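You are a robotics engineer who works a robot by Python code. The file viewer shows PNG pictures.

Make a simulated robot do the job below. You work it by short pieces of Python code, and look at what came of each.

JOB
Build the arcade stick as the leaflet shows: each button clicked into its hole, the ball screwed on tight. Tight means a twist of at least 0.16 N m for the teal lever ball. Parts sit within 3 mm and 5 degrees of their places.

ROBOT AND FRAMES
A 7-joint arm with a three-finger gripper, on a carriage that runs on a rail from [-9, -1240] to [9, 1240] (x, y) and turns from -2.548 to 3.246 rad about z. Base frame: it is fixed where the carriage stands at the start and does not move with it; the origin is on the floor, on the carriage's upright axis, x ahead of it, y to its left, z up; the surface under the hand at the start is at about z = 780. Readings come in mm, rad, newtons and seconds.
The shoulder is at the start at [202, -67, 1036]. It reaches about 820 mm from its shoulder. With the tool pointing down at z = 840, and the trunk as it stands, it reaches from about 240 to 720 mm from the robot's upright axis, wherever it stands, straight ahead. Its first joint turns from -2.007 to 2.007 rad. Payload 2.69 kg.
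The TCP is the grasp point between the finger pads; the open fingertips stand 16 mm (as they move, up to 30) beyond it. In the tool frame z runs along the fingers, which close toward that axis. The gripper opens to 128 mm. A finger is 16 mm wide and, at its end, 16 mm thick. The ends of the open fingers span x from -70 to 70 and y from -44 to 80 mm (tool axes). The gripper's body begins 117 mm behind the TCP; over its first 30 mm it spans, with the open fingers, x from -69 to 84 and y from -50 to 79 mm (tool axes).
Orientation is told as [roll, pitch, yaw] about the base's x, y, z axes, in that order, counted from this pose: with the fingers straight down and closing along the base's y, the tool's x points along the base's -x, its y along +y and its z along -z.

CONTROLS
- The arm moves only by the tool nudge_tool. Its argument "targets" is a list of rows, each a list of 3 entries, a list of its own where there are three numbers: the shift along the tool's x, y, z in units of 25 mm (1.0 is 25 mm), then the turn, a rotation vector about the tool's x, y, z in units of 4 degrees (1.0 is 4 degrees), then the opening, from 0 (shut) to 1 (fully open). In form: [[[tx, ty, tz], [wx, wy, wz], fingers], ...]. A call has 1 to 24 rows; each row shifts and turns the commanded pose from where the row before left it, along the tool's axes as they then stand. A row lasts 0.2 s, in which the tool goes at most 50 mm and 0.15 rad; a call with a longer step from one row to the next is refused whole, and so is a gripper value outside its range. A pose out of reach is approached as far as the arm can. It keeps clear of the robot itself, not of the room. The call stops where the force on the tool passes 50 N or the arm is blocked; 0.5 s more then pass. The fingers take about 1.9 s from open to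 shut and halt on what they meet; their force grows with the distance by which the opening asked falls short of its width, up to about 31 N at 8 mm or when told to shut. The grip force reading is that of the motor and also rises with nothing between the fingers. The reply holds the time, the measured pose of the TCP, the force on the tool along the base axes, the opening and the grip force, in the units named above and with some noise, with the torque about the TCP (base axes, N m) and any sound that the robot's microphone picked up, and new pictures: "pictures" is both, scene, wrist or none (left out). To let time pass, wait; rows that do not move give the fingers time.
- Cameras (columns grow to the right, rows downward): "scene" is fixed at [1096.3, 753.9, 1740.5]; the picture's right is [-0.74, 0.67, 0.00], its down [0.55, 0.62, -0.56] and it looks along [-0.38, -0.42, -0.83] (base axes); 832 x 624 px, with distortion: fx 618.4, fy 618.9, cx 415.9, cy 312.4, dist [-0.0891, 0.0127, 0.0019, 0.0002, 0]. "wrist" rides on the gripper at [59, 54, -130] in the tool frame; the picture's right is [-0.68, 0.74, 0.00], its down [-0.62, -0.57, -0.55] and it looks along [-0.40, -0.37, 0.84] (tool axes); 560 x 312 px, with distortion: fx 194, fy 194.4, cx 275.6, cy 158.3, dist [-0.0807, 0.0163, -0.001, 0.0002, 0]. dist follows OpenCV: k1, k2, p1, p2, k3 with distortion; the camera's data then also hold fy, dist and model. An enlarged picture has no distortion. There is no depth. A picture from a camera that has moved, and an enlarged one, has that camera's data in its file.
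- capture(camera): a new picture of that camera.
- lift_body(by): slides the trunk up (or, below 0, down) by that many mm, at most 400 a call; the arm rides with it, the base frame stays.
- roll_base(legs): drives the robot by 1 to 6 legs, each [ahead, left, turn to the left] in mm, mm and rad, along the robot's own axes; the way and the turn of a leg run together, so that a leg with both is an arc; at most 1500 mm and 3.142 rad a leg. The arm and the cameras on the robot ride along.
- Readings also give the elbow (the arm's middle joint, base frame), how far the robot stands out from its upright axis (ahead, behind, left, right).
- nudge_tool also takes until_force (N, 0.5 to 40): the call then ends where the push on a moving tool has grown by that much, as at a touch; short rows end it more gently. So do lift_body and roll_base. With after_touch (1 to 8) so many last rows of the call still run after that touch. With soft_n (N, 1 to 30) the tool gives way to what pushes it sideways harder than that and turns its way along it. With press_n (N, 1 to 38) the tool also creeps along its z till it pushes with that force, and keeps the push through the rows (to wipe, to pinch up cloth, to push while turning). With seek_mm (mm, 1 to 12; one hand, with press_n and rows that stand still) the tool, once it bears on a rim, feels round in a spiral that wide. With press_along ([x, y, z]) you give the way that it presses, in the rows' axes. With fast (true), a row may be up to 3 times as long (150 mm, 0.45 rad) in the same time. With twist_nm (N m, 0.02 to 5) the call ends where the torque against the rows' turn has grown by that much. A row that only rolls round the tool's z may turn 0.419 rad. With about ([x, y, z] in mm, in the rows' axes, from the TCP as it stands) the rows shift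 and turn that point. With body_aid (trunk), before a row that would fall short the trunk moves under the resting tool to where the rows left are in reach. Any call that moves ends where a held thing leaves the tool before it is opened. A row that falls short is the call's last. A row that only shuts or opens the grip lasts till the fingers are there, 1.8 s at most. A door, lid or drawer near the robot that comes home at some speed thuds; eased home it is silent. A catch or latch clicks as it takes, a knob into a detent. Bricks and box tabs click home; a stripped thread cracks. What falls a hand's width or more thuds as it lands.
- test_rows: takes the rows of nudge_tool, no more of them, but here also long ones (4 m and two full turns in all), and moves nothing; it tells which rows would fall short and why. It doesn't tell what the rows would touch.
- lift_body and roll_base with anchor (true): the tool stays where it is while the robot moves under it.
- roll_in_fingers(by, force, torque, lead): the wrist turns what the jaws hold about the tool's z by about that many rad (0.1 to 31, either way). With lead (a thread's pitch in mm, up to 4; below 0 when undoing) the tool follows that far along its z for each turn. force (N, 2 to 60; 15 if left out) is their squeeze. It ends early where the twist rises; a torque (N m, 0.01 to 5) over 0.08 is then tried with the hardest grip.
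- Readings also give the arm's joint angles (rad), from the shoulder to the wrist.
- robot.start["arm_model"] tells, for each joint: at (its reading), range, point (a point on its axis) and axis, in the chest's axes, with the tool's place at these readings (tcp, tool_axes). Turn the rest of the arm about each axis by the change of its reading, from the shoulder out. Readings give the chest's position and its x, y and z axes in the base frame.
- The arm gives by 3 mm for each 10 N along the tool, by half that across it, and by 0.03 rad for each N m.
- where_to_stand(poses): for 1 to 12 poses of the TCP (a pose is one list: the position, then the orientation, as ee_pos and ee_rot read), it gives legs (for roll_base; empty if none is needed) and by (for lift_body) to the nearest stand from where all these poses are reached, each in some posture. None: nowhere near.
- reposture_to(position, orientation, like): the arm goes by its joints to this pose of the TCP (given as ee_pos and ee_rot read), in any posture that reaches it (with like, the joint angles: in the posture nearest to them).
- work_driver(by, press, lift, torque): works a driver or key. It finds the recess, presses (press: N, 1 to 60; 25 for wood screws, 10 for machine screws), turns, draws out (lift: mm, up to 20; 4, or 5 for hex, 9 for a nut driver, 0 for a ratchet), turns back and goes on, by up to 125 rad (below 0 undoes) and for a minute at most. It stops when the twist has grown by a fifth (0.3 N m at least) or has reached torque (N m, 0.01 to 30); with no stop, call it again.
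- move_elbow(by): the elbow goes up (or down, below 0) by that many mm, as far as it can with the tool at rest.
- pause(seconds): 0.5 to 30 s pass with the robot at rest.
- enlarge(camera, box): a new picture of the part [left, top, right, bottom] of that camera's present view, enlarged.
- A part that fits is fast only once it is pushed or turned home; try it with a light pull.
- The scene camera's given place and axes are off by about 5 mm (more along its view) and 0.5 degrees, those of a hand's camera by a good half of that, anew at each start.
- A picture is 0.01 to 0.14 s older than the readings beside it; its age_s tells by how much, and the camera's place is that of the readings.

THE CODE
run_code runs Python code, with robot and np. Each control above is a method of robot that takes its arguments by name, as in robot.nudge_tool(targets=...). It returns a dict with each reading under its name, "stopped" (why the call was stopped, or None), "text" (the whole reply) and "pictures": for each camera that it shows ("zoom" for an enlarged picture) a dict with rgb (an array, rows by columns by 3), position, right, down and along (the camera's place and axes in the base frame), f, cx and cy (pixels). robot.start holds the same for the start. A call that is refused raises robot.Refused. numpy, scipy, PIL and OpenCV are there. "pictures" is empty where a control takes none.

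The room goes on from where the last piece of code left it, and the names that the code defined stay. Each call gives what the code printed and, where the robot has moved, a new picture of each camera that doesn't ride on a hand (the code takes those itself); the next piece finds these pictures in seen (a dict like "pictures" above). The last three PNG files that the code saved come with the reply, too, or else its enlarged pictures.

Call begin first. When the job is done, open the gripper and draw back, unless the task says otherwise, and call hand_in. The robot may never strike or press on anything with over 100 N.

Request:
begin()

```text
The code runs in /workdir/runs/start0.
t: 0.0
ee_pos: [550.9, -13.3, 971.1]
ee_rot: [-0.001, 0.0, 0.001]
ft_force: [0.3, -0.1, 0.1]
ft_torque: [0.03, -0.02, 0.0]
finger_gap: 128.1
grip_force: 0.1
joint angles: [0.438, -0.595, 0.326, 1.679, -0.379, 1.342, -0.222]
elbow: [327.2, -47.3, 1317.3]
trunk travel left (down, up): [-673.0, 317.0]
robot x, y, heading: [-1.8, 0.9, -0.001]
stands out: [630.0, 218.0, 1451.0, 1451.0]
chest position: [0.5, -0.5, 1055.0]
chest axes: [[1.0, 0.0, 0.0], [0.0, 1.0, 0.0], [0.0, 0.0, 1.0]]
at 0 s; pictures: scene
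```

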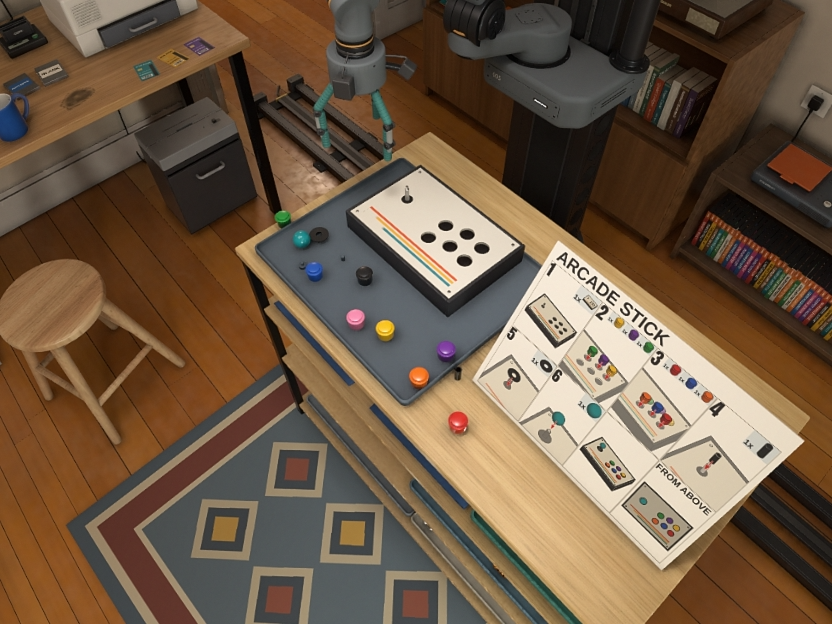

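```python
from PIL import Image
import cv2, json
def save(p,name):
    Image.fromarray(np.asarray(p['rgb']).astype(np.uint8)).save(name)
print(robot.start.keys())
print(robot.start['arm_model'])
r=robot.enlarge(camera='scene',box=[470,230,810,580]); z=r['pictures']['zoom']; print({k:v for k,v in z.items() if k!='rgb'}, z['rgb'].shape); save(z,'a.png')
r=robot.enlarge(camera='scene',box=[240,150,540,450]); z=r['pictures']['zoom']; save(z,'b.png')
r=robot.capture(camera='wrist'); z=r['pictures']['wrist']; save(z,'c.png');print({k:v for k,v in z.items() if k!='rgb'}, z['rgb'].shape)
```

```text
dict_keys(['stopped', 'text', 't', 'ee_pos', 'ee_rot', 'ft_force', 'ft_torque', 'finger_gap', 'grip_force', 'joint angles', 'elbow', 'trunk travel left (down, up)', 'robot x, y, heading', 'stands out', 'chest position', 'chest axes', 'pictures', 'arm_model'])
{'at': [0.43878, -0.59533, 0.32603, 1.67813, -0.37786, 1.34198, -0.22113], 'range': [[-1.95477, 1.95477], [-2.35619, 2.35619], [-0.31416, 2.70526], [0.03491, 2.56563], [-2.86234, 2.86234], [-2.86234, 2.86234], [-3.00197, 3.00197]], 'point': [[60.0, 0.0, -100.0], [202.1, -66.7, -20.0], [202.1, -66.7, 0.0], [325.9, -47.2, 260.8], [407.3, -34.3, 261.4], [549.4, -11.9, 194.8], [549.4, -11.8, 124.8]], 'axis': [[0.0, 0.0, -1.0], [0.0, 0.0, -1.0], [-0.156, 0.9878, 0.0], [-0.156, 0.9878, 0.0], [0.8964, 0.1416, -0.42], [0.1902, 0.8449, -0.5], [0.0002, 0.0001, -1.0]], 'slides': [False, False, False, False, False, False, False], 'tcp': [549.4, -11.8, -85.2], 'tool_axes': [[-1.0, 0.0004, -0.0002], [0.0004, 1.0, 0.0001], [0.0002, 0.0001, -1.0]]}
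{'position': array([1096.3,  753.9, 1740.5]), 'right': array([-0.7447,  0.6674,  0.    ]), 'down': array([ 0.5519,  0.6158, -0.5623]), 'along': array([-0.3753, -0.4188, -0.8269]), 'f': 1056.5, 'cx': 68.8, 'cy': 147.1, 'age_s': 0.022} (627, 832, 3)
{'position': array([ 491. ,   42.6, 1102.3]), 'right': array([0.6767, 0.7362, 0.0015]), 'down': array([ 0.615 , -0.5664,  0.5486]), 'along': array([ 0.4048, -0.3703, -0.8361]), 'f': 194.0, 'cx': 275.6, 'cy': 158.3, 'fy': 194.4, 'dist': array([-0.0807,  0.0163, -0.001 ,  0.0002,  0.    ]), 'model': 'radial', 'age_s': 0.032} (312, 560, 3)
at 0 s; pictures: a.png, b.png, c.png
```

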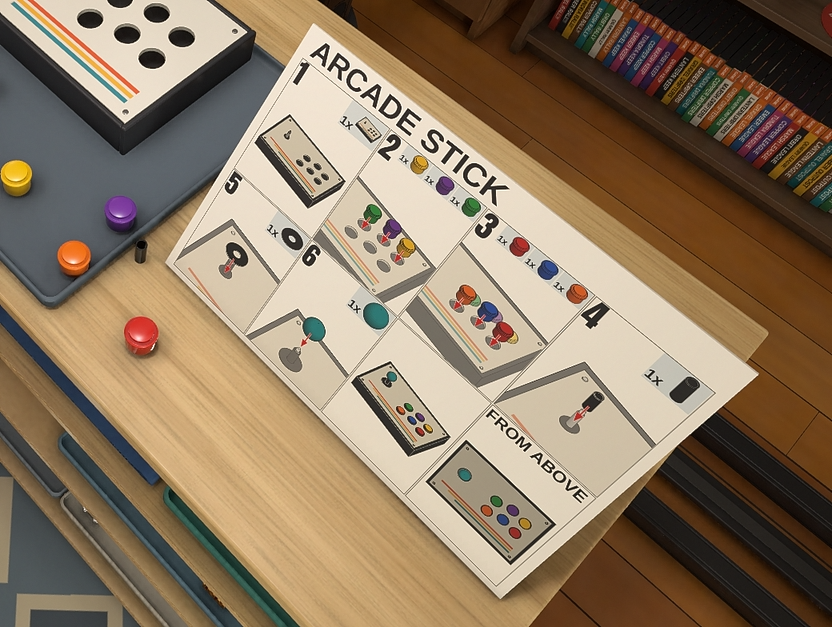

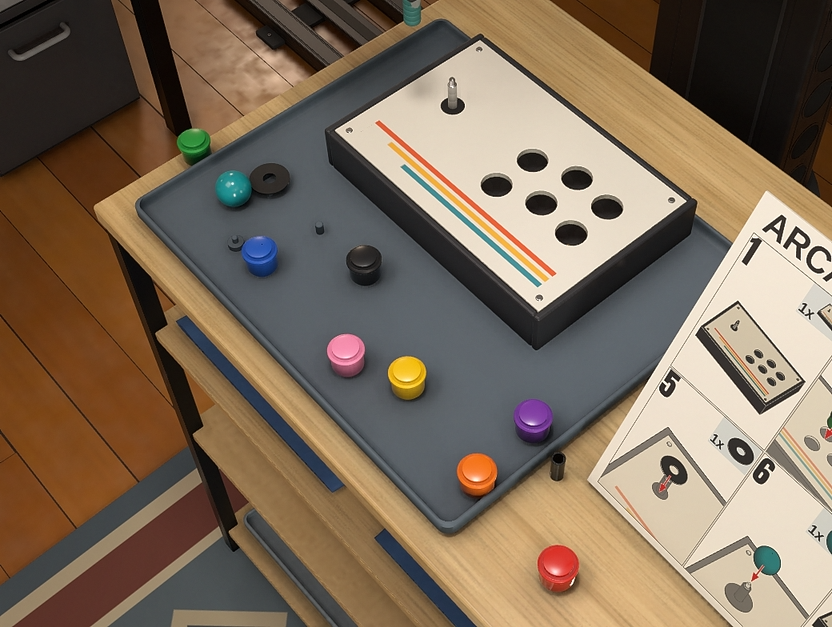

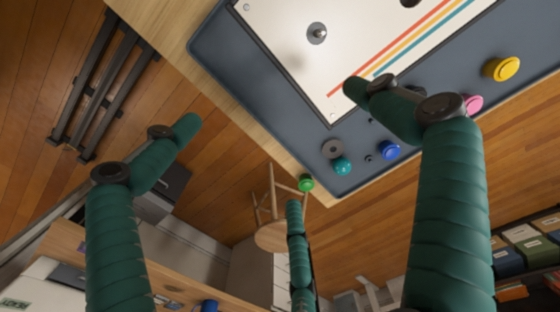

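```python
r=robot.enlarge(camera='scene',box=[550,290,690,400]); z=r['pictures']['zoom']; save(z,'a.png')
r=robot.enlarge(camera='scene',box=[570,430,730,570]); z=r['pictures']['zoom']; save(z,'b.png')
r=robot.enlarge(camera='scene',box=[470,320,620,470]); z=r['pictures']['zoom']; save(z,'c.png')
```

```text
at 0 s; pictures: a.png, b.png, c.png
```

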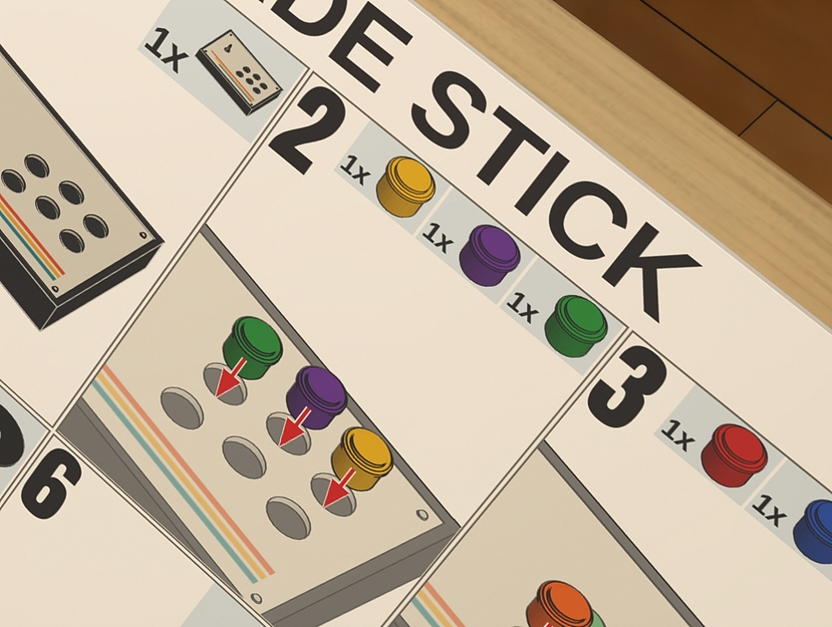

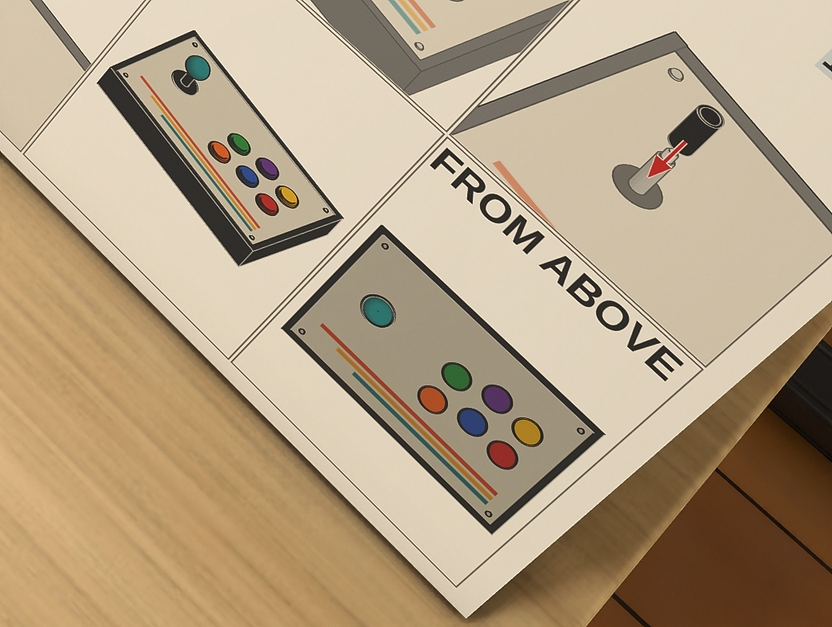

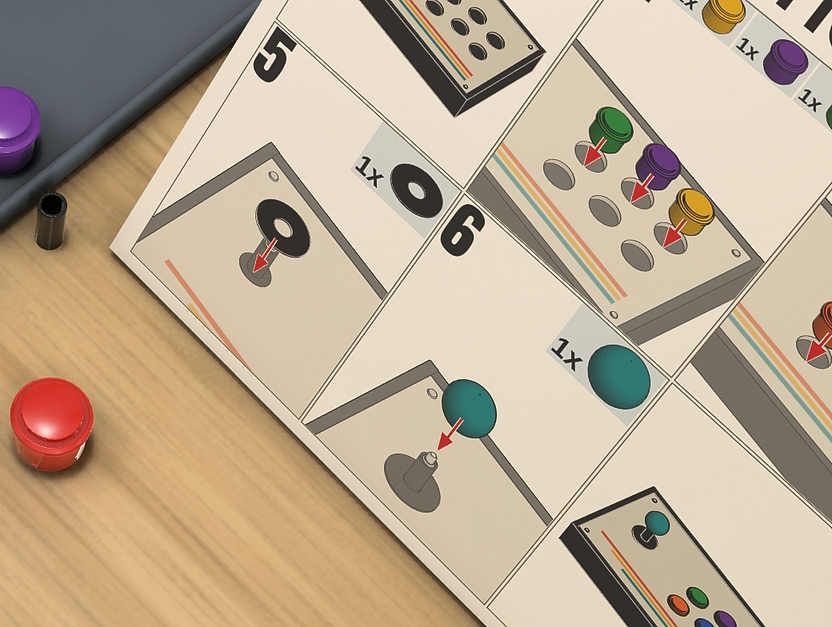

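```python
r=robot.enlarge(camera='scene',box=[610,350,800,510]); z=r['pictures']['zoom']; save(z,'a.png')
r=robot.enlarge(camera='scene',box=[260,195,390,295]); z=r['pictures']['zoom']; save(z,'b.png')
r=robot.enlarge(camera='scene',box=[380,335,510,440]); z=r['pictures']['zoom']; save(z,'c.png')
```

```text
at 0 s; pictures: a.png, b.png, c.png
```

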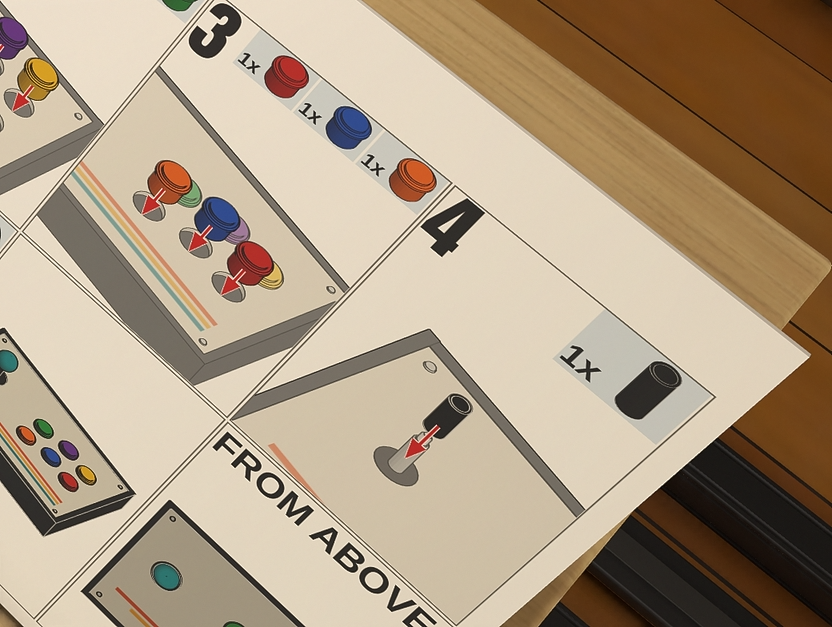

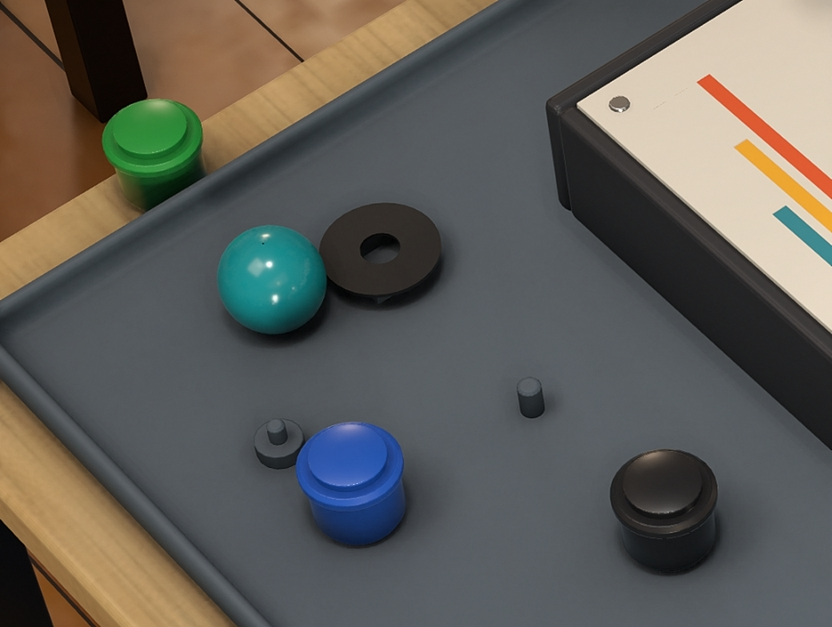

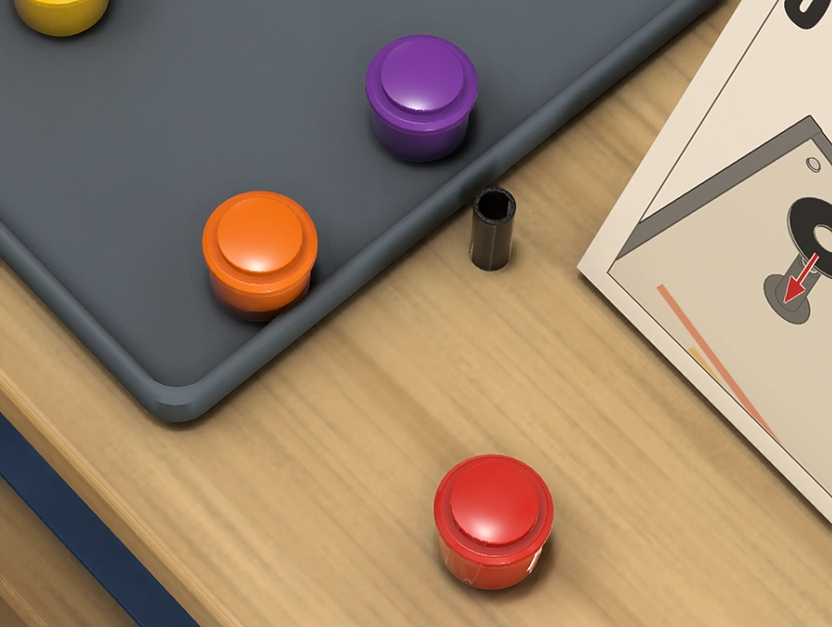

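```python
from scipy.spatial.transform import Rotation as Rot
np.set_printoptions(precision=2,suppress=True,linewidth=150)
R0=np.diag([-1.,1.,-1.])
def Rof(rpy): return Rot.from_euler('xyz',rpy).as_matrix()@R0
def rpyof(R): return Rot.from_matrix(R@R0.T).as_euler('xyz')
def ray(p,u,v):
    fx=p['f']; fy=p.get('fy',fx)
    if 'dist' in p and p['dist'] is not None:
        K=np.array([[fx,0,p['cx']],[0,fy,p['cy']],[0,0,1.]])
        xy=cv2.undistortPointsIter(np.array([[[u,v]]],float),K,np.array(p['dist'],float),None,None,(3,100,1e-9))[0,0]
    else: xy=np.array([(u-p['cx'])/fx,(v-p['cy'])/fy])
    d=np.array(p['right'])*xy[0]+np.array(p['down'])*xy[1]+np.array(p['along'])
    return np.array(p['position'],float),d/np.linalg.norm(d)
def onz(p,u,v,z):
    o,d=ray(p,u,v); return o+d*(z-o[2])/d[2]
def proj(p,X):
    X=np.atleast_2d(X)-np.array(p['position'])
    M=np.array([p['right'],p['down'],p['along']]); c=X@np.linalg.inv(M)
    x=c[:,0]/c[:,2]; y=c[:,1]/c[:,2]
    if 'dist' in p and p['dist'] is not None:
        k1,k2,p1,p2,k3=p['dist']; r2=x*x+y*y; s=1+k1*r2+k2*r2*r2+k3*r2**3
        x,y=x*s+2*p1*x*y+p2*(r2+2*x*x), y*s+p1*(r2+2*y*y)+2*p2*x*y
    return np.c_[p['f']*x+p['cx'],p.get('fy',p['f'])*y+p['cy']]
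def tri(rays):
    A=np.zeros((3,3));b=np.zeros(3)
    for o,d in rays:
        P=np.eye(3)-np.outer(d,d);A+=P;b+=P@o
    X=np.linalg.solve(A,b)
    return X,[float(np.linalg.norm(np.cross(X-o,d))) for o,d in rays]
S0=robot.start['pictures']['scene']
W0=robot.capture(camera='wrist')['pictures']['wrist']
print({k:v for k,v in S0.items() if k!='rgb'})
for n,s,w in [('yellow',(385,328),(508,68)),('blue',(314,268),(392,151)),('ball',(301,239),(343,166)),('washer',(319,234),(333,149)),('green',(282,215),(306,183)),('shafttop',(407,186),(316,34)),('screw',(356,210),(331,118)),('screw2',(420,170),(246,7))]:
    print(n,tri([ray(S0,*s),ray(W0,*w)]))
for n,s,z in [('purple',(446,347),805),('orange',(419,374),805),('red',(458,419),803),('sleeve',(458,368),805),('pink',(355,317),805),('black',(364,273),805)]:
    print(n,onz(S0,*s,z))
for s in [(445,226),(466,234),(481,248),(428,237),(450,246),(464,260)]: print(onz(S0,*s,825))
for s in [(475,380),(663,570)]: print('leaf',onz(S0,*s,780))
for s in [(236,249),(430,133),(808,418)]: print('table',onz(S0,*s,780))
```

```text
{'position': array([1096.3,  753.9, 1740.5]), 'right': array([-0.74,  0.67,  0.  ]), 'down': array([ 0.55,  0.62, -0.56]), 'along': array([-0.38, -0.42, -0.83]), 'f': 618.4, 'cx': 415.9, 'cy': 312.4, 'fy': 618.9, 'dist': array([-0.09,  0.01,  0.  ,  0.  ,  0.  ]), 'model': 'radial', 'age_s': 0.022}
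yellow (array([741.8 , 272.76, 816.81]), [2.203860909804167, 2.2038609098040998])
blue (array([754.58,  79.15, 818.08]), [1.9534544159485014, 1.953454415948535])
ball (array([727.48,  -3.41, 811.32]), [2.549950477614485, 2.5499504776144186])
washer (array([689.34,   2.27, 802.3 ]), [3.2439766102916305, 3.2439766102917575])
green (array([716.85, -82.47, 808.78]), [0.1602382401962166, 0.1602382401962861])
shafttop (array([516.22,  75.68, 873.32]), [3.0052130488646833, 3.005213048864717])
screw (array([615.97,  34.71, 845.01]), [3.630496683812105, 3.630496683812098])
screw2 (array([448.02,  39.05, 847.93]), [2.8558686279120686, 2.855868627912155])
purple [681.38 370.39 805.  ]
orange [752.9  378.65 805.  ]
red [760.58 483.   803.  ]
sleeve [694.96 414.88 805.  ]
pink [761.08 213.57 805.  ]
black [684.86 145.86 805.  ]
[499.56 174.48 825.  ]
[483.25 217.27 825.  ]
[486.8  262.16 825.  ]
[544.2  173.28 825.  ]
[528.03 218.62 825.  ]
[532.2  261.56 825.  ]
leaf [678.72 442.96 780.  ]
leaf [695.44 860.79 780.  ]
table [829.11 -93.94 780.  ]
table [293.13 -92.4  780.  ]
table [299.16 888.26 780.  ]
at 0 s; pictures: none, as the robot has not moved
```

```python
ST={'r':robot.start,'g':1.0}
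def upd(r):
    if 'ee_pos' in r: ST['r']=r
    return r
def pose():
    r=ST['r']; return np.array(r['ee_pos'],float),Rof(r['ee_rot'])
def Ryaw(deg): return Rof([0,0,np.radians(deg)])
def mkrows(p0,Ra,p1,Rb,g,step=40,astep=0.13,nmin=1):
    rv=Rot.from_matrix(Ra.T@Rb).as_rotvec(); d=np.array(p1,float)-p0
    n=int(max(nmin,np.ceil(np.linalg.norm(d)/step),np.ceil(np.linalg.norm(rv)/astep)))
    rows=[];R=Ra.copy()
    for i in range(n):
        rows.append([(R.T@d/n/25).tolist(),(rv/n/np.radians(4)).tolist(),float(g)])
        R=R@Rot.from_rotvec(rv/n).as_matrix()
    return rows
def brief(r):
    print('t',r.get('t'),'pos',np.array(r['ee_pos']),'rot',np.round(np.degrees(r['ee_rot']),1),'F',r['ft_force'],'T',r['ft_torque'],'gap',r['finger_gap'],'gf',r['grip_force'],'stop',r['stopped'])
for n,p in [('yellow',[742,273,800]),('blue',[755,79,800]),('green',[717,-82,800]),('orange',[753,379,800]),('red',[760,483,795]),('sleeve',[695,415,795]),('hole',[485,217,850]),('shaft',[516,76,880])]:
    r=robot.where_to_stand(poses=[p+[0,0,0]]); print(n,r['text'])
print(r.keys())
```

```text
yellow legs: None
by: None
blue legs: None
by: None
green legs: []
by: 0.0
orange legs: None
by: None
red legs: None
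by: None
sleeve legs: [[2.7, 370.1, 0.0], [0.0, 0.0, 0.262]]
by: 0.0
hole legs: []
by: 0.0
shaft legs: []
by: 0.0
dict_keys(['stopped', 'text', 'legs', 'by', 'pictures'])
at 0 s; pictures: scene
```

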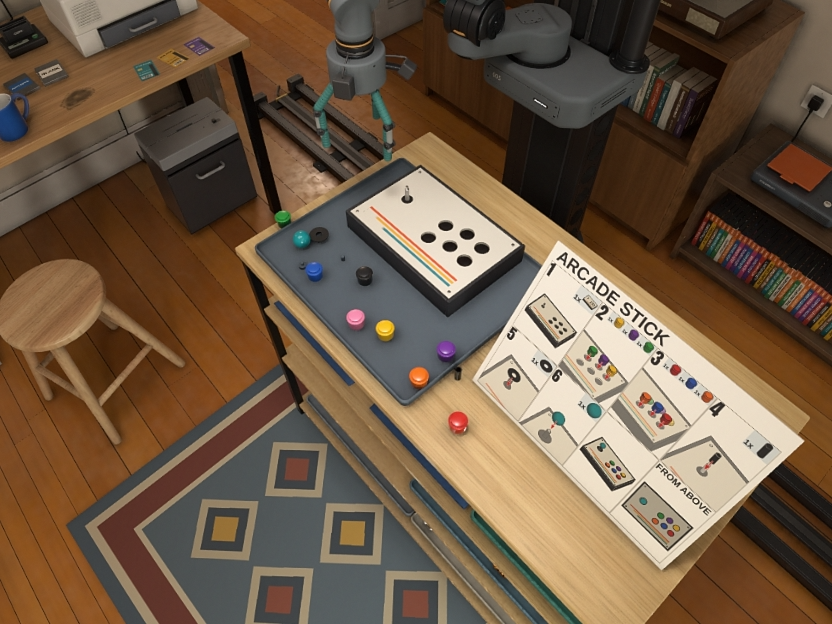

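```python
BL=onz(S0,475,380,780);BR=onz(S0,663,570,780)
e=(BR-BL)/np.linalg.norm(BR-BL)
for B,s in [(BL,(557,241)),(BR,(803,440))]:
    o,d=ray(S0,*s); t=((B-o)@e)/(d@e); print(B,o+t*d)
AM=robot.start['arm_model']
def fk(q,chest=None,CA=None,allpts=False):
    T=np.eye(4);pts=[]
    for i in range(7):
        a=np.array(AM['axis'][i]);a=a/np.linalg.norm(a);p=np.array(AM['point'][i])
        pts.append(T[:3,:3]@p+T[:3,3])
        Ri=Rot.from_rotvec(a*(q[i]-AM['at'][i])).as_matrix()
        Ti=np.eye(4);Ti[:3,:3]=Ri;Ti[:3,3]=p-Ri@p;T=T@Ti
    P=T[:3,:3]@np.array(AM['tcp'])+T[:3,3];R=T[:3,:3]@np.array(AM['tool_axes']).T
    if chest is None: chest=np.array(ST['r']['chest position']);CA=np.array(ST['r']['chest axes']).T
    if allpts: return [chest+CA@x for x in pts+[P]]
    return chest+CA@P,CA@R
print(fk(robot.start['joint angles']))
for n,p in [('yellow',[742,273,800]),('blue',[755,79,800]),('orange',[753,379,800]),('red',[760,483,795])]:
  for lean in (2,4,6,8,10):
    r=robot.where_to_stand(poses=[p+[0,-np.radians(lean),0]]); print(n,lean,r['legs'],r['by'])
print(Rof([0,-0.1,0]))
```

```text
[678.72 442.96 780.  ] [ 543.15  448.38 1050.38]
[695.44 860.79 780.  ] [ 520.52  867.78 1005.73]
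(array([549.67, -12.36, 969.61]), array([[-1., -0., -0.],
       [-0.,  1., -0.],
       [ 0., -0., -1.]]))
yellow 2 None None
yellow 4 [[1.7, 230.5, 0.0], [0.0, 0.0, 0.262]] 0.0
yellow 6 [[1.7, 230.5, 0.0], [0.0, 0.0, 0.262]] 0.0
yellow 8 [[1.7, 230.5, 0.0], [0.0, 0.0, 0.262]] 0.0
yellow 10 [[1.7, 230.5, 0.0], [0.0, 0.0, 0.262]] 0.0
blue 2 None None
blue 4 None None
blue 6 [[0.5, 67.9, 0.0], [0.0, 0.0, 0.262]] 0.0
blue 8 [[0.5, 67.9, 0.0], [0.0, 0.0, 0.262]] 0.0
blue 10 [[0.5, 67.9, 0.0], [0.0, 0.0, 0.262]] 0.0
orange 2 None None
orange 4 None None
orange 6 [[2.7, 367.9, 0.0], [0.0, 0.0, 0.262]] 0.0
orange 8 [[2.7, 367.9, 0.0], [0.0, 0.0, 0.262]] 0.0
orange 10 [[2.7, 367.9, 0.0], [0.0, 0.0, 0.262]] 0.0
red 2 None None
red 4 None None
red 6 [[3.8, 517.9, 0.0], [0.0, 0.0, 0.262]] 0.0
red 8 [[3.3, 452.7, 0.0], [0.0, 0.0, 0.262]] 0.0
red 10 [[3.3, 452.7, 0.0], [0.0, 0.0, 0.262]] 0.0
[[-1.   0.   0.1]
 [ 0.   1.   0. ]
 [-0.1  0.  -1. ]]
at 0 s; pictures: scene
```

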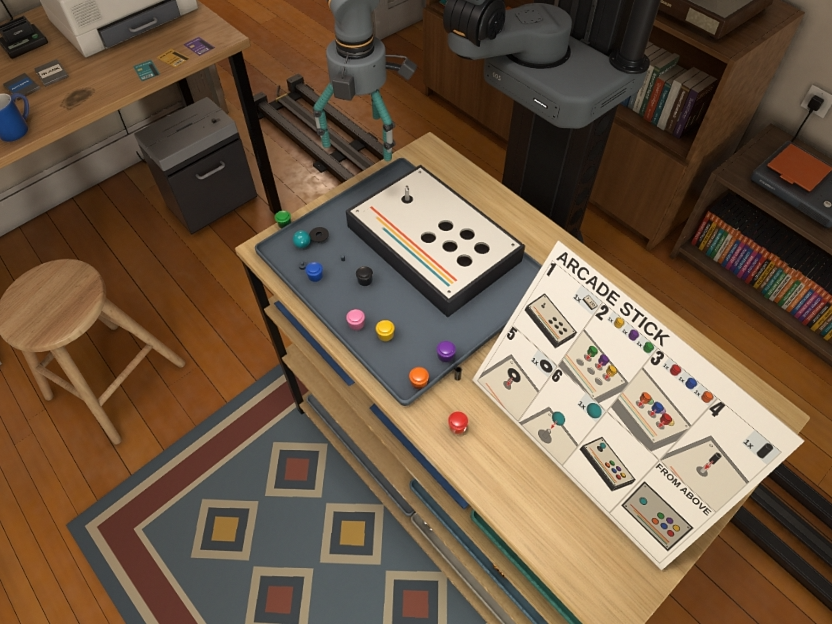

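```python
def nudge(rows,**kw):
    r=robot.nudge_tool(targets=rows,**kw); upd(r); 
    ST['g']=rows[-1][2]
    if r['stopped']: print('STOPPED:',r['stopped'])
    return r
def go(p,R=None,g=None,step=35,astep=0.13,fix=0,tol=0.5,**kw):
    p0,Ra=pose()
    if R is None: R=Ra
    if g is None: g=ST['g']
    rows=mkrows(p0,Ra,p,R,g,step,astep)
    for i in range(0,len(rows),24):
        r=nudge(rows[i:i+24],**kw)
        if r['stopped']: return r
    for k in range(fix):
        p0,Ra=pose()
        if np.linalg.norm(p0-p)<tol and Rot.from_matrix(Ra.T@R).magnitude()<0.004: break
        r=nudge(mkrows(p0,Ra,p,R,g,step,astep))
        if r['stopped']: return r
    return r
def cap(cam='wrist'):
    r=robot.capture(camera=cam); upd(r); p=r['pictures'][cam]; p['tool']=pose(); return p
def zoom(cam,box):
    r=robot.enlarge(camera=cam,box=[int(round(b)) for b in box]); upd(r); p=r['pictures']['zoom']; p['tool']=pose(); return p
r=go([520,150,960],Ryaw(0)); brief(r); print(r['text'])
W1=cap(); save(W1,'a.png')
r=robot.enlarge(camera='wrist',box=[180,20,400,180]); print(r['text']); print(r.keys()); Z=r['pictures']['zoom']; save(Z,'b.png'); print({k:v for k,v in Z.items() if k!='rgb'},Z['rgb'].shape)
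```

```text
t 1.6 pos [518.  152.8 959.5] rot [-0.1  0.  -0.1] F [-0.6, 0.4, -0.3] T [0.02, -0.03, -0.01] gap 128.1 gf 0.1 stop None
t: 1.6
ee_pos: [518.0, 152.8, 959.5]
ee_rot: [-0.001, 0.0, -0.001]
ft_force: [-0.6, 0.4, -0.3]
ft_torque: [0.02, -0.03, -0.01]
finger_gap: 128.1
grip_force: 0.1
joint angles: [0.164, -0.696, 0.339, 1.707, -0.361, 1.29, 0.175]
elbow: [324.2, 40.6, 1317.0]
joints allow a turn about the tool's z of: [2.967, -3.142]
trunk travel left (down, up): [-673.0, 317.0]
robot x, y, heading: [-1.8, 0.9, -0.001]
stands out: [598.0, 218.0, 1451.0, 1451.0]
chest position: [0.5, -0.8, 1055.0]
chest axes: [[1.0, -0.0001, 0.0], [0.0001, 1.0, 0.0003], [0.0, -0.0003, 1.0]]
1.84 times; it has an f, cx and cy of its own
dict_keys(['stopped', 'text', '1.84 times; it has an f, cx and cy of its own', 'pictures'])
{'position': array([ 458.3,  207. , 1089.7]), 'right': array([ 0.68,  0.74, -0.  ]), 'down': array([ 0.62, -0.57,  0.55]), 'along': array([ 0.4 , -0.37, -0.84]), 'f': 356.0, 'cx': 250.7, 'cy': 270.4, 'age_s': 0.022} (312, 560, 3)
at 2 s; pictures: scene, a.png, b.png
```

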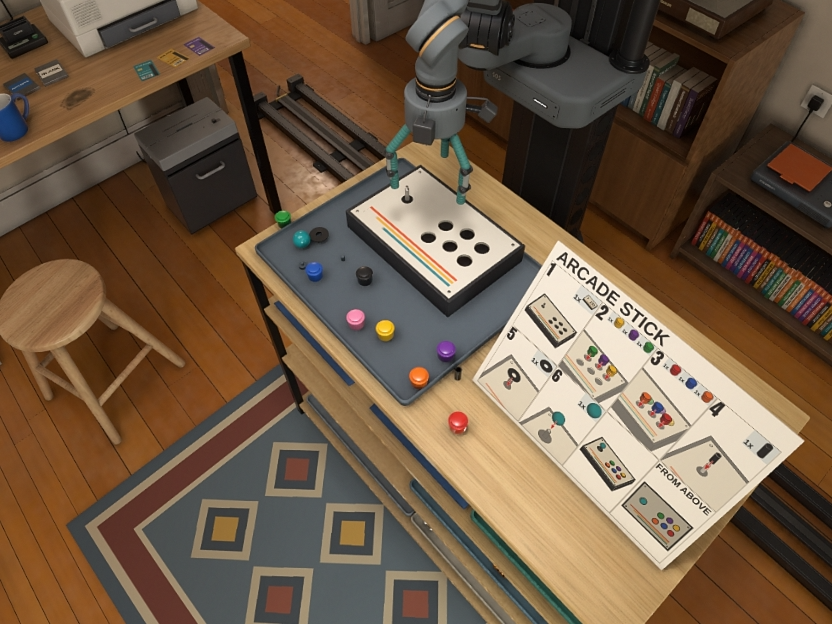

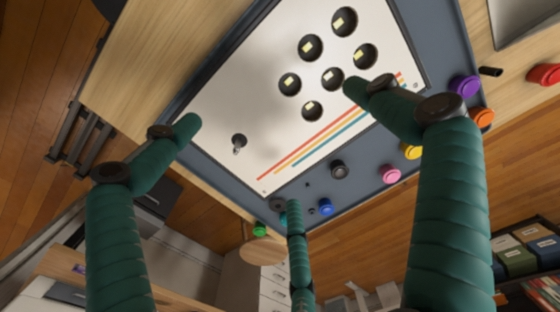

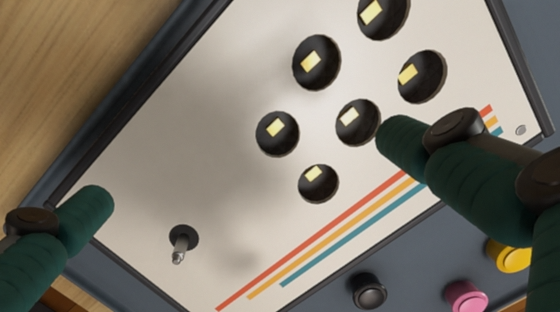

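```python
for i in range(6):
    r=upd(robot.pause(seconds=0.5)); print(r['ee_pos'],r['ee_rot'],r['ft_force'],r['joint angles'],fk(r['joint angles'])[0])
for i in range(4):
    r=robot.capture(camera='wrist'); p=r['pictures']['wrist']; print(r.keys(),p['position'],p['right'].tolist(),p['along'].tolist())
print(r['text'])
```

```text
[518.0, 152.9, 959.5] [-0.001, 0.0, 0.001] [0.2, -0.2, 0.4] [0.166, -0.696, 0.339, 1.709, -0.36, 1.29, 0.173] [518.44 151.21 958.3 ]
[518.0, 152.9, 959.5] [-0.001, 0.0, 0.001] [-0.2, -0.7, 0.3] [0.166, -0.696, 0.339, 1.709, -0.36, 1.29, 0.171] [518.44 151.21 958.3 ]
[518.0, 152.9, 959.5] [-0.001, 0.0, 0.001] [0.4, -0.1, -0.5] [0.166, -0.696, 0.339, 1.709, -0.36, 1.29, 0.171] [518.44 151.21 958.3 ]
[518.0, 152.9, 959.5] [-0.001, 0.0, 0.001] [1.2, 0.8, -0.4] [0.166, -0.696, 0.339, 1.709, -0.36, 1.29, 0.171] [518.44 151.21 958.3 ]
[518.0, 152.9, 959.5] [-0.001, 0.0, 0.001] [1.3, 0.0, 0.3] [0.166, -0.696, 0.339, 1.709, -0.36, 1.29, 0.171] [518.44 151.21 958.3 ]
[518.0, 152.9, 959.5] [-0.001, 0.0, 0.001] [0.7, 0.0, 0.1] [0.166, -0.696, 0.339, 1.709, -0.36, 1.29, 0.171] [518.44 151.21 958.3 ]
dict_keys(['stopped', 'text', 'taken', 'pictures']) [ 458.3  206.9 1089.7] [0.676, 0.737, 0.0005] [0.403, -0.369, -0.8375]
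dict_keys(['stopped', 'text', 'taken', 'pictures']) [ 458.3  206.9 1089.7] [0.676, 0.737, 0.0005] [0.403, -0.369, -0.8375]
dict_keys(['stopped', 'text', 'taken', 'pictures']) [ 458.3  206.9 1089.7] [0.676, 0.737, 0.0005] [0.403, -0.369, -0.8375]
dict_keys(['stopped', 'text', 'taken', 'pictures']) [ 458.3  206.9 1089.7] [0.676, 0.737, 0.0005] [0.403, -0.369, -0.8375]
taken
at 5 s; pictures: scene
```

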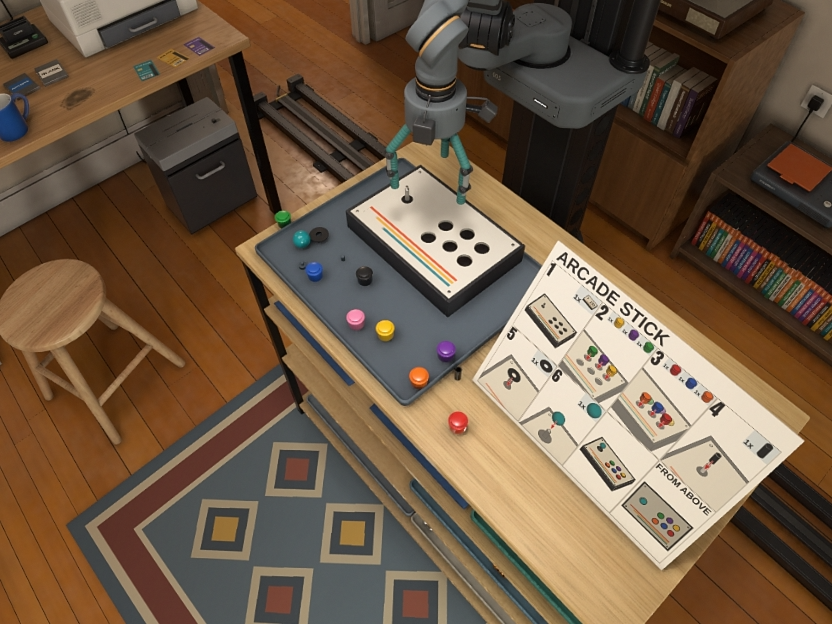

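```python
def zoom_at(X,half=40,cam='wrist',base=None):
    p=base if base is not None else cap(cam)
    u,v=proj(p,np.array(X,float))[0]
    H,W=p['rgb'].shape[:2]; hw=half*W/H
    l=np.clip(u-hw,0,W-2*hw);t=np.clip(v-half,0,H-2*half)
    return zoom(cam,[l,t,l+2*hw,t+2*half])
def settle():
    return upd(robot.pause(seconds=0.5))
VIEWS=[]
def view(tag):
    settle()
    w=cap(); d={'tag':tag,'full':w,'r':ST['r'],'z':[]}
    d['z'].append(zoom_at([528,232,845],62,base=w))
    d['z'].append(zoom_at([516,76,860],35,base=w))
    VIEWS.append(d); return d
for p,yaw in [([525,205,925],0),([525,205,925],60),([525,205,925],120)]:
    r=go(p,Ryaw(yaw),astep=0.14); d=view((p,yaw)); brief(ST['r']); print(ST['r']['joint angles'])
def mosaic(ps,name,cols=2,scale=1):
    ims=[np.asarray(p['rgb'] if isinstance(p,dict) else p).astype(np.uint8) for p in ps]
    h=max(i.shape[0] for i in ims);w=max(i.shape[1] for i in ims);rows=(len(ims)+cols-1)//cols
    M=np.zeros((rows*h,cols*w,3),np.uint8)
    for k,i in enumerate(ims): M[(k//cols)*h:(k//cols)*h+i.shape[0],(k%cols)*w:(k%cols)*w+i.shape[1]]=i
    if scale!=1: M=cv2.resize(M,None,fx=scale,fy=scale,interpolation=cv2.INTER_CUBIC)
    Image.fromarray(M).save(name)
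mosaic([x for d in VIEWS for x in [d['full']]+d['z']],'a.png',3)
```

```text
t 6.1 pos [526.  205.2 926. ] rot [0.  0.  0.1] F [0.0, 0.4, 0.0] T [-0.02, 0.0, -0.01] gap 128.1 gf 0.0 stop None
[0.08, -0.691, 0.466, 1.648, -0.332, 1.208, 0.279]
t 8.5 pos [524.2 203.5 925.1] rot [ 0.  -0.4 59.7] F [-0.1, 0.1, -0.5] T [0.01, 0.01, -0.02] gap 128.1 gf 0.1 stop None
[0.141, -0.771, 0.478, 1.634, -0.33, 1.204, -0.744]
t 11.0 pos [524.1 204.6 926. ] rot [  0.1   0.1 120.3] F [-0.4, 0.5, 0.6] T [0.0, -0.01, 0.02] gap 128.1 gf 0.0 stop None
[0.178, -0.82, 0.503, 1.593, -0.342, 1.232, -1.794]
at 11 s; pictures: scene, a.png
```

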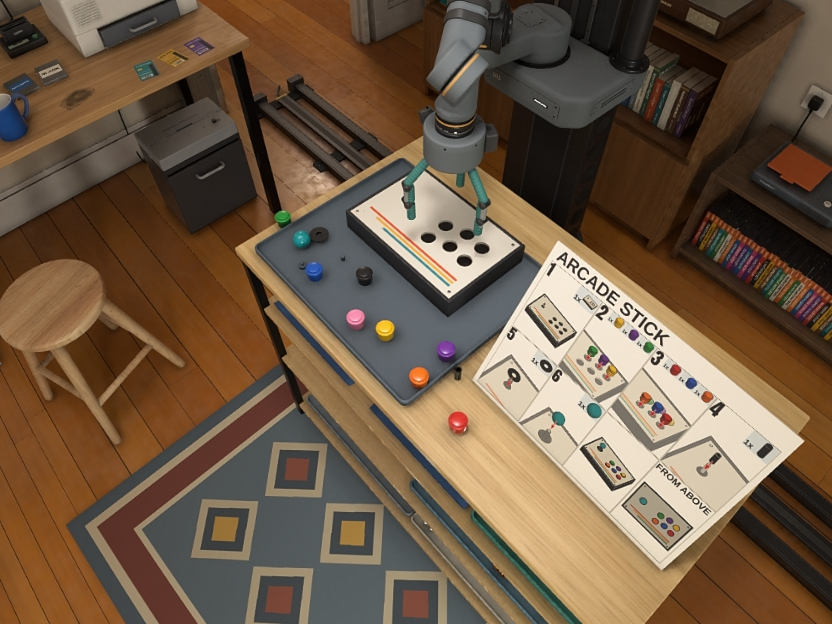

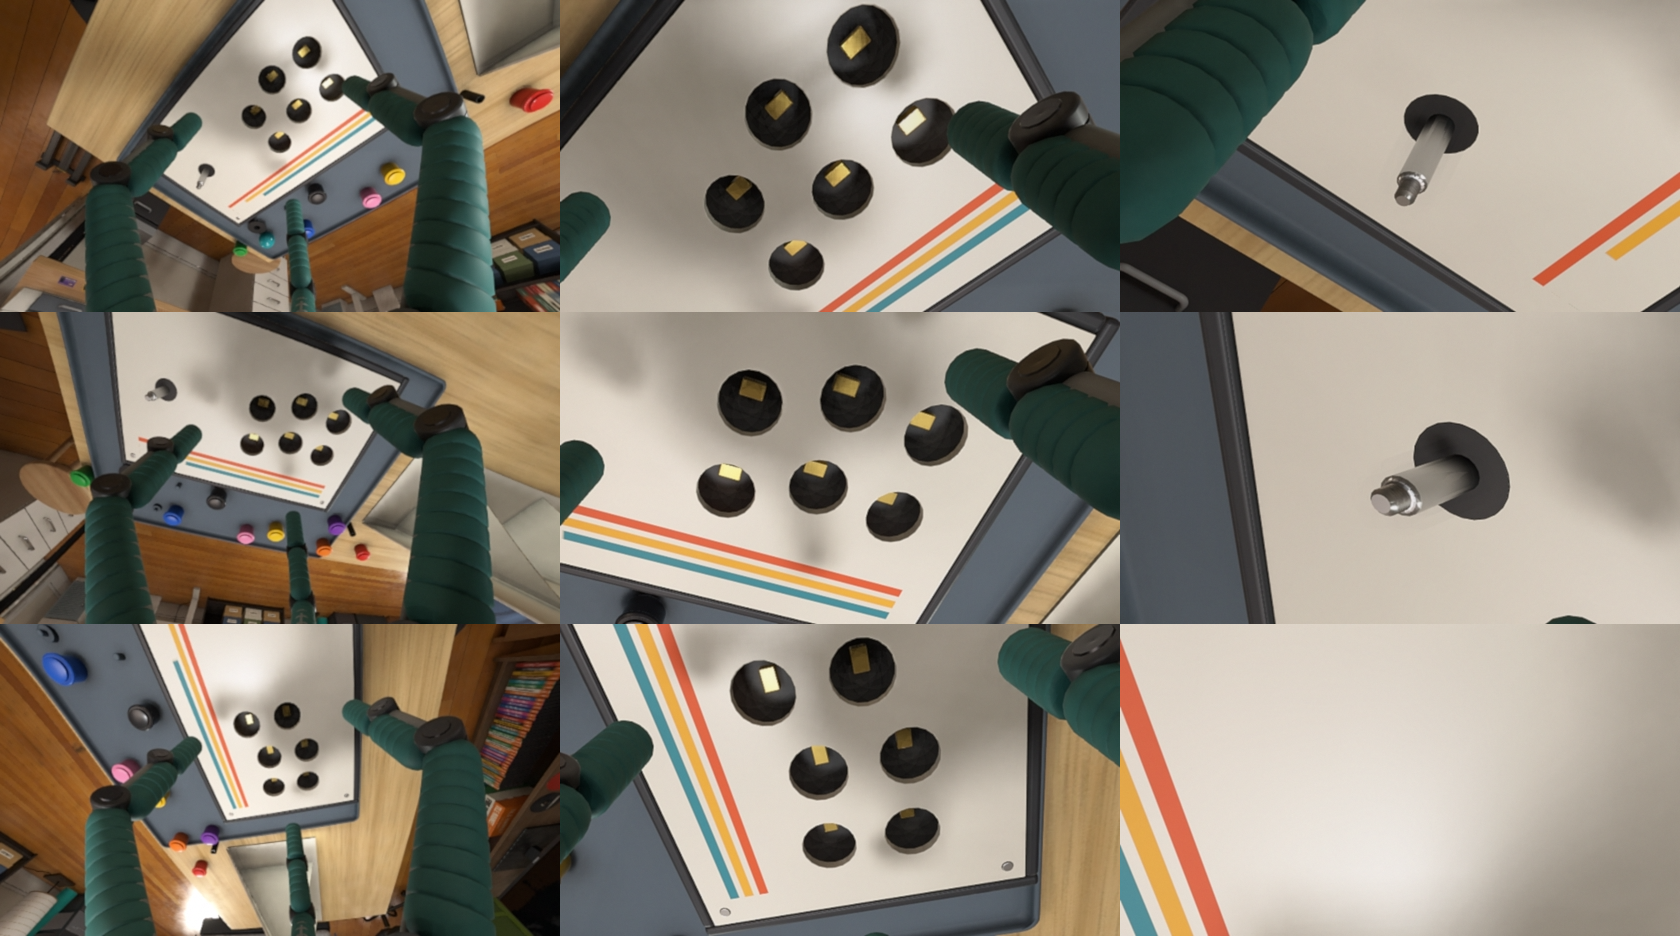

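```python
for p,yaw in [([525,205,925],175),([560,160,960],90),([525,205,925],-60),([525,205,925],-120),([525,150,925],-150),([520,225,895],-30)]:
    p0,Ra=pose(); y0=ST.get('yaw',120)
    n=int(np.ceil(abs(yaw-y0)/90))
    for k in range(1,n+1):
        r=go(p0+(np.array(p)-p0)*k/n,Ryaw(y0+(yaw-y0)*k/n),astep=0.14)
    ST['yaw']=yaw
    d=view((p,yaw)); brief(ST['r']); print(ST['r']['joint angles'])
mosaic([x for d in VIEWS[3:6] for x in [d['full']]+d['z']],'a.png',3)
mosaic([x for d in VIEWS[6:] for x in [d['full']]+d['z']],'b.png',3)
```

```text
t 13.2 pos [526.1 205.2 924.4] rot [ -0.1  -0.1 174.8] F [-0.1, 0.1, 0.2] T [0.0, 0.01, 0.03] gap 128.1 gf 0.0 stop None
[0.208, -0.86, 0.517, 1.569, -0.346, 1.243, -2.742]
t 16.3 pos [559.9 161.  958.8] rot [ 0.1  0.2 90.1] F [-0.1, -0.1, 0.5] T [0.01, -0.04, 0.0] gap 128.1 gf 0.0 stop None
[0.197, -0.705, 0.496, 1.454, -0.407, 1.415, -1.471]
t 21.5 pos [525.3 204.4 924.2] rot [ -0.2   0.1 -59.8] F [-0.1, 0.6, -0.1] T [-0.01, 0.01, 0.0] gap 128.1 gf 0.1 stop None
[-0.051, -0.518, 0.433, 1.716, -0.318, 1.169, 1.292]
t 24.1 pos [525.5 205.7 924.7] rot [   0.1    0.1 -120. ] F [-0.2, -0.2, 0.1] T [0.04, 0.0, 0.01] gap 128.1 gf 0.1 stop None
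[-0.138, -0.401, 0.408, 1.749, -0.316, 1.15, 2.323]
t 25.7 pos [523.3 149.5 926.5] rot [   0.2   -0.1 -150.5] F [0.7, 0.3, 0.0] T [0.01, 0.0, 0.02] gap 128.1 gf 0.0 stop None
[-0.113, -0.295, 0.33, 1.876, -0.3, 1.094, 2.74]
t 30.3 pos [519.3 224.3 895.4] rot [  0.1   0.  -30.3] F [-0.1, -0.1, 0.2] T [0.0, -0.01, -0.01] gap 128.1 gf 0.1 stop None
[-0.038, -0.585, 0.499, 1.738, -0.281, 1.056, 0.867]
at 30 s; pictures: scene, a.png, b.png
```

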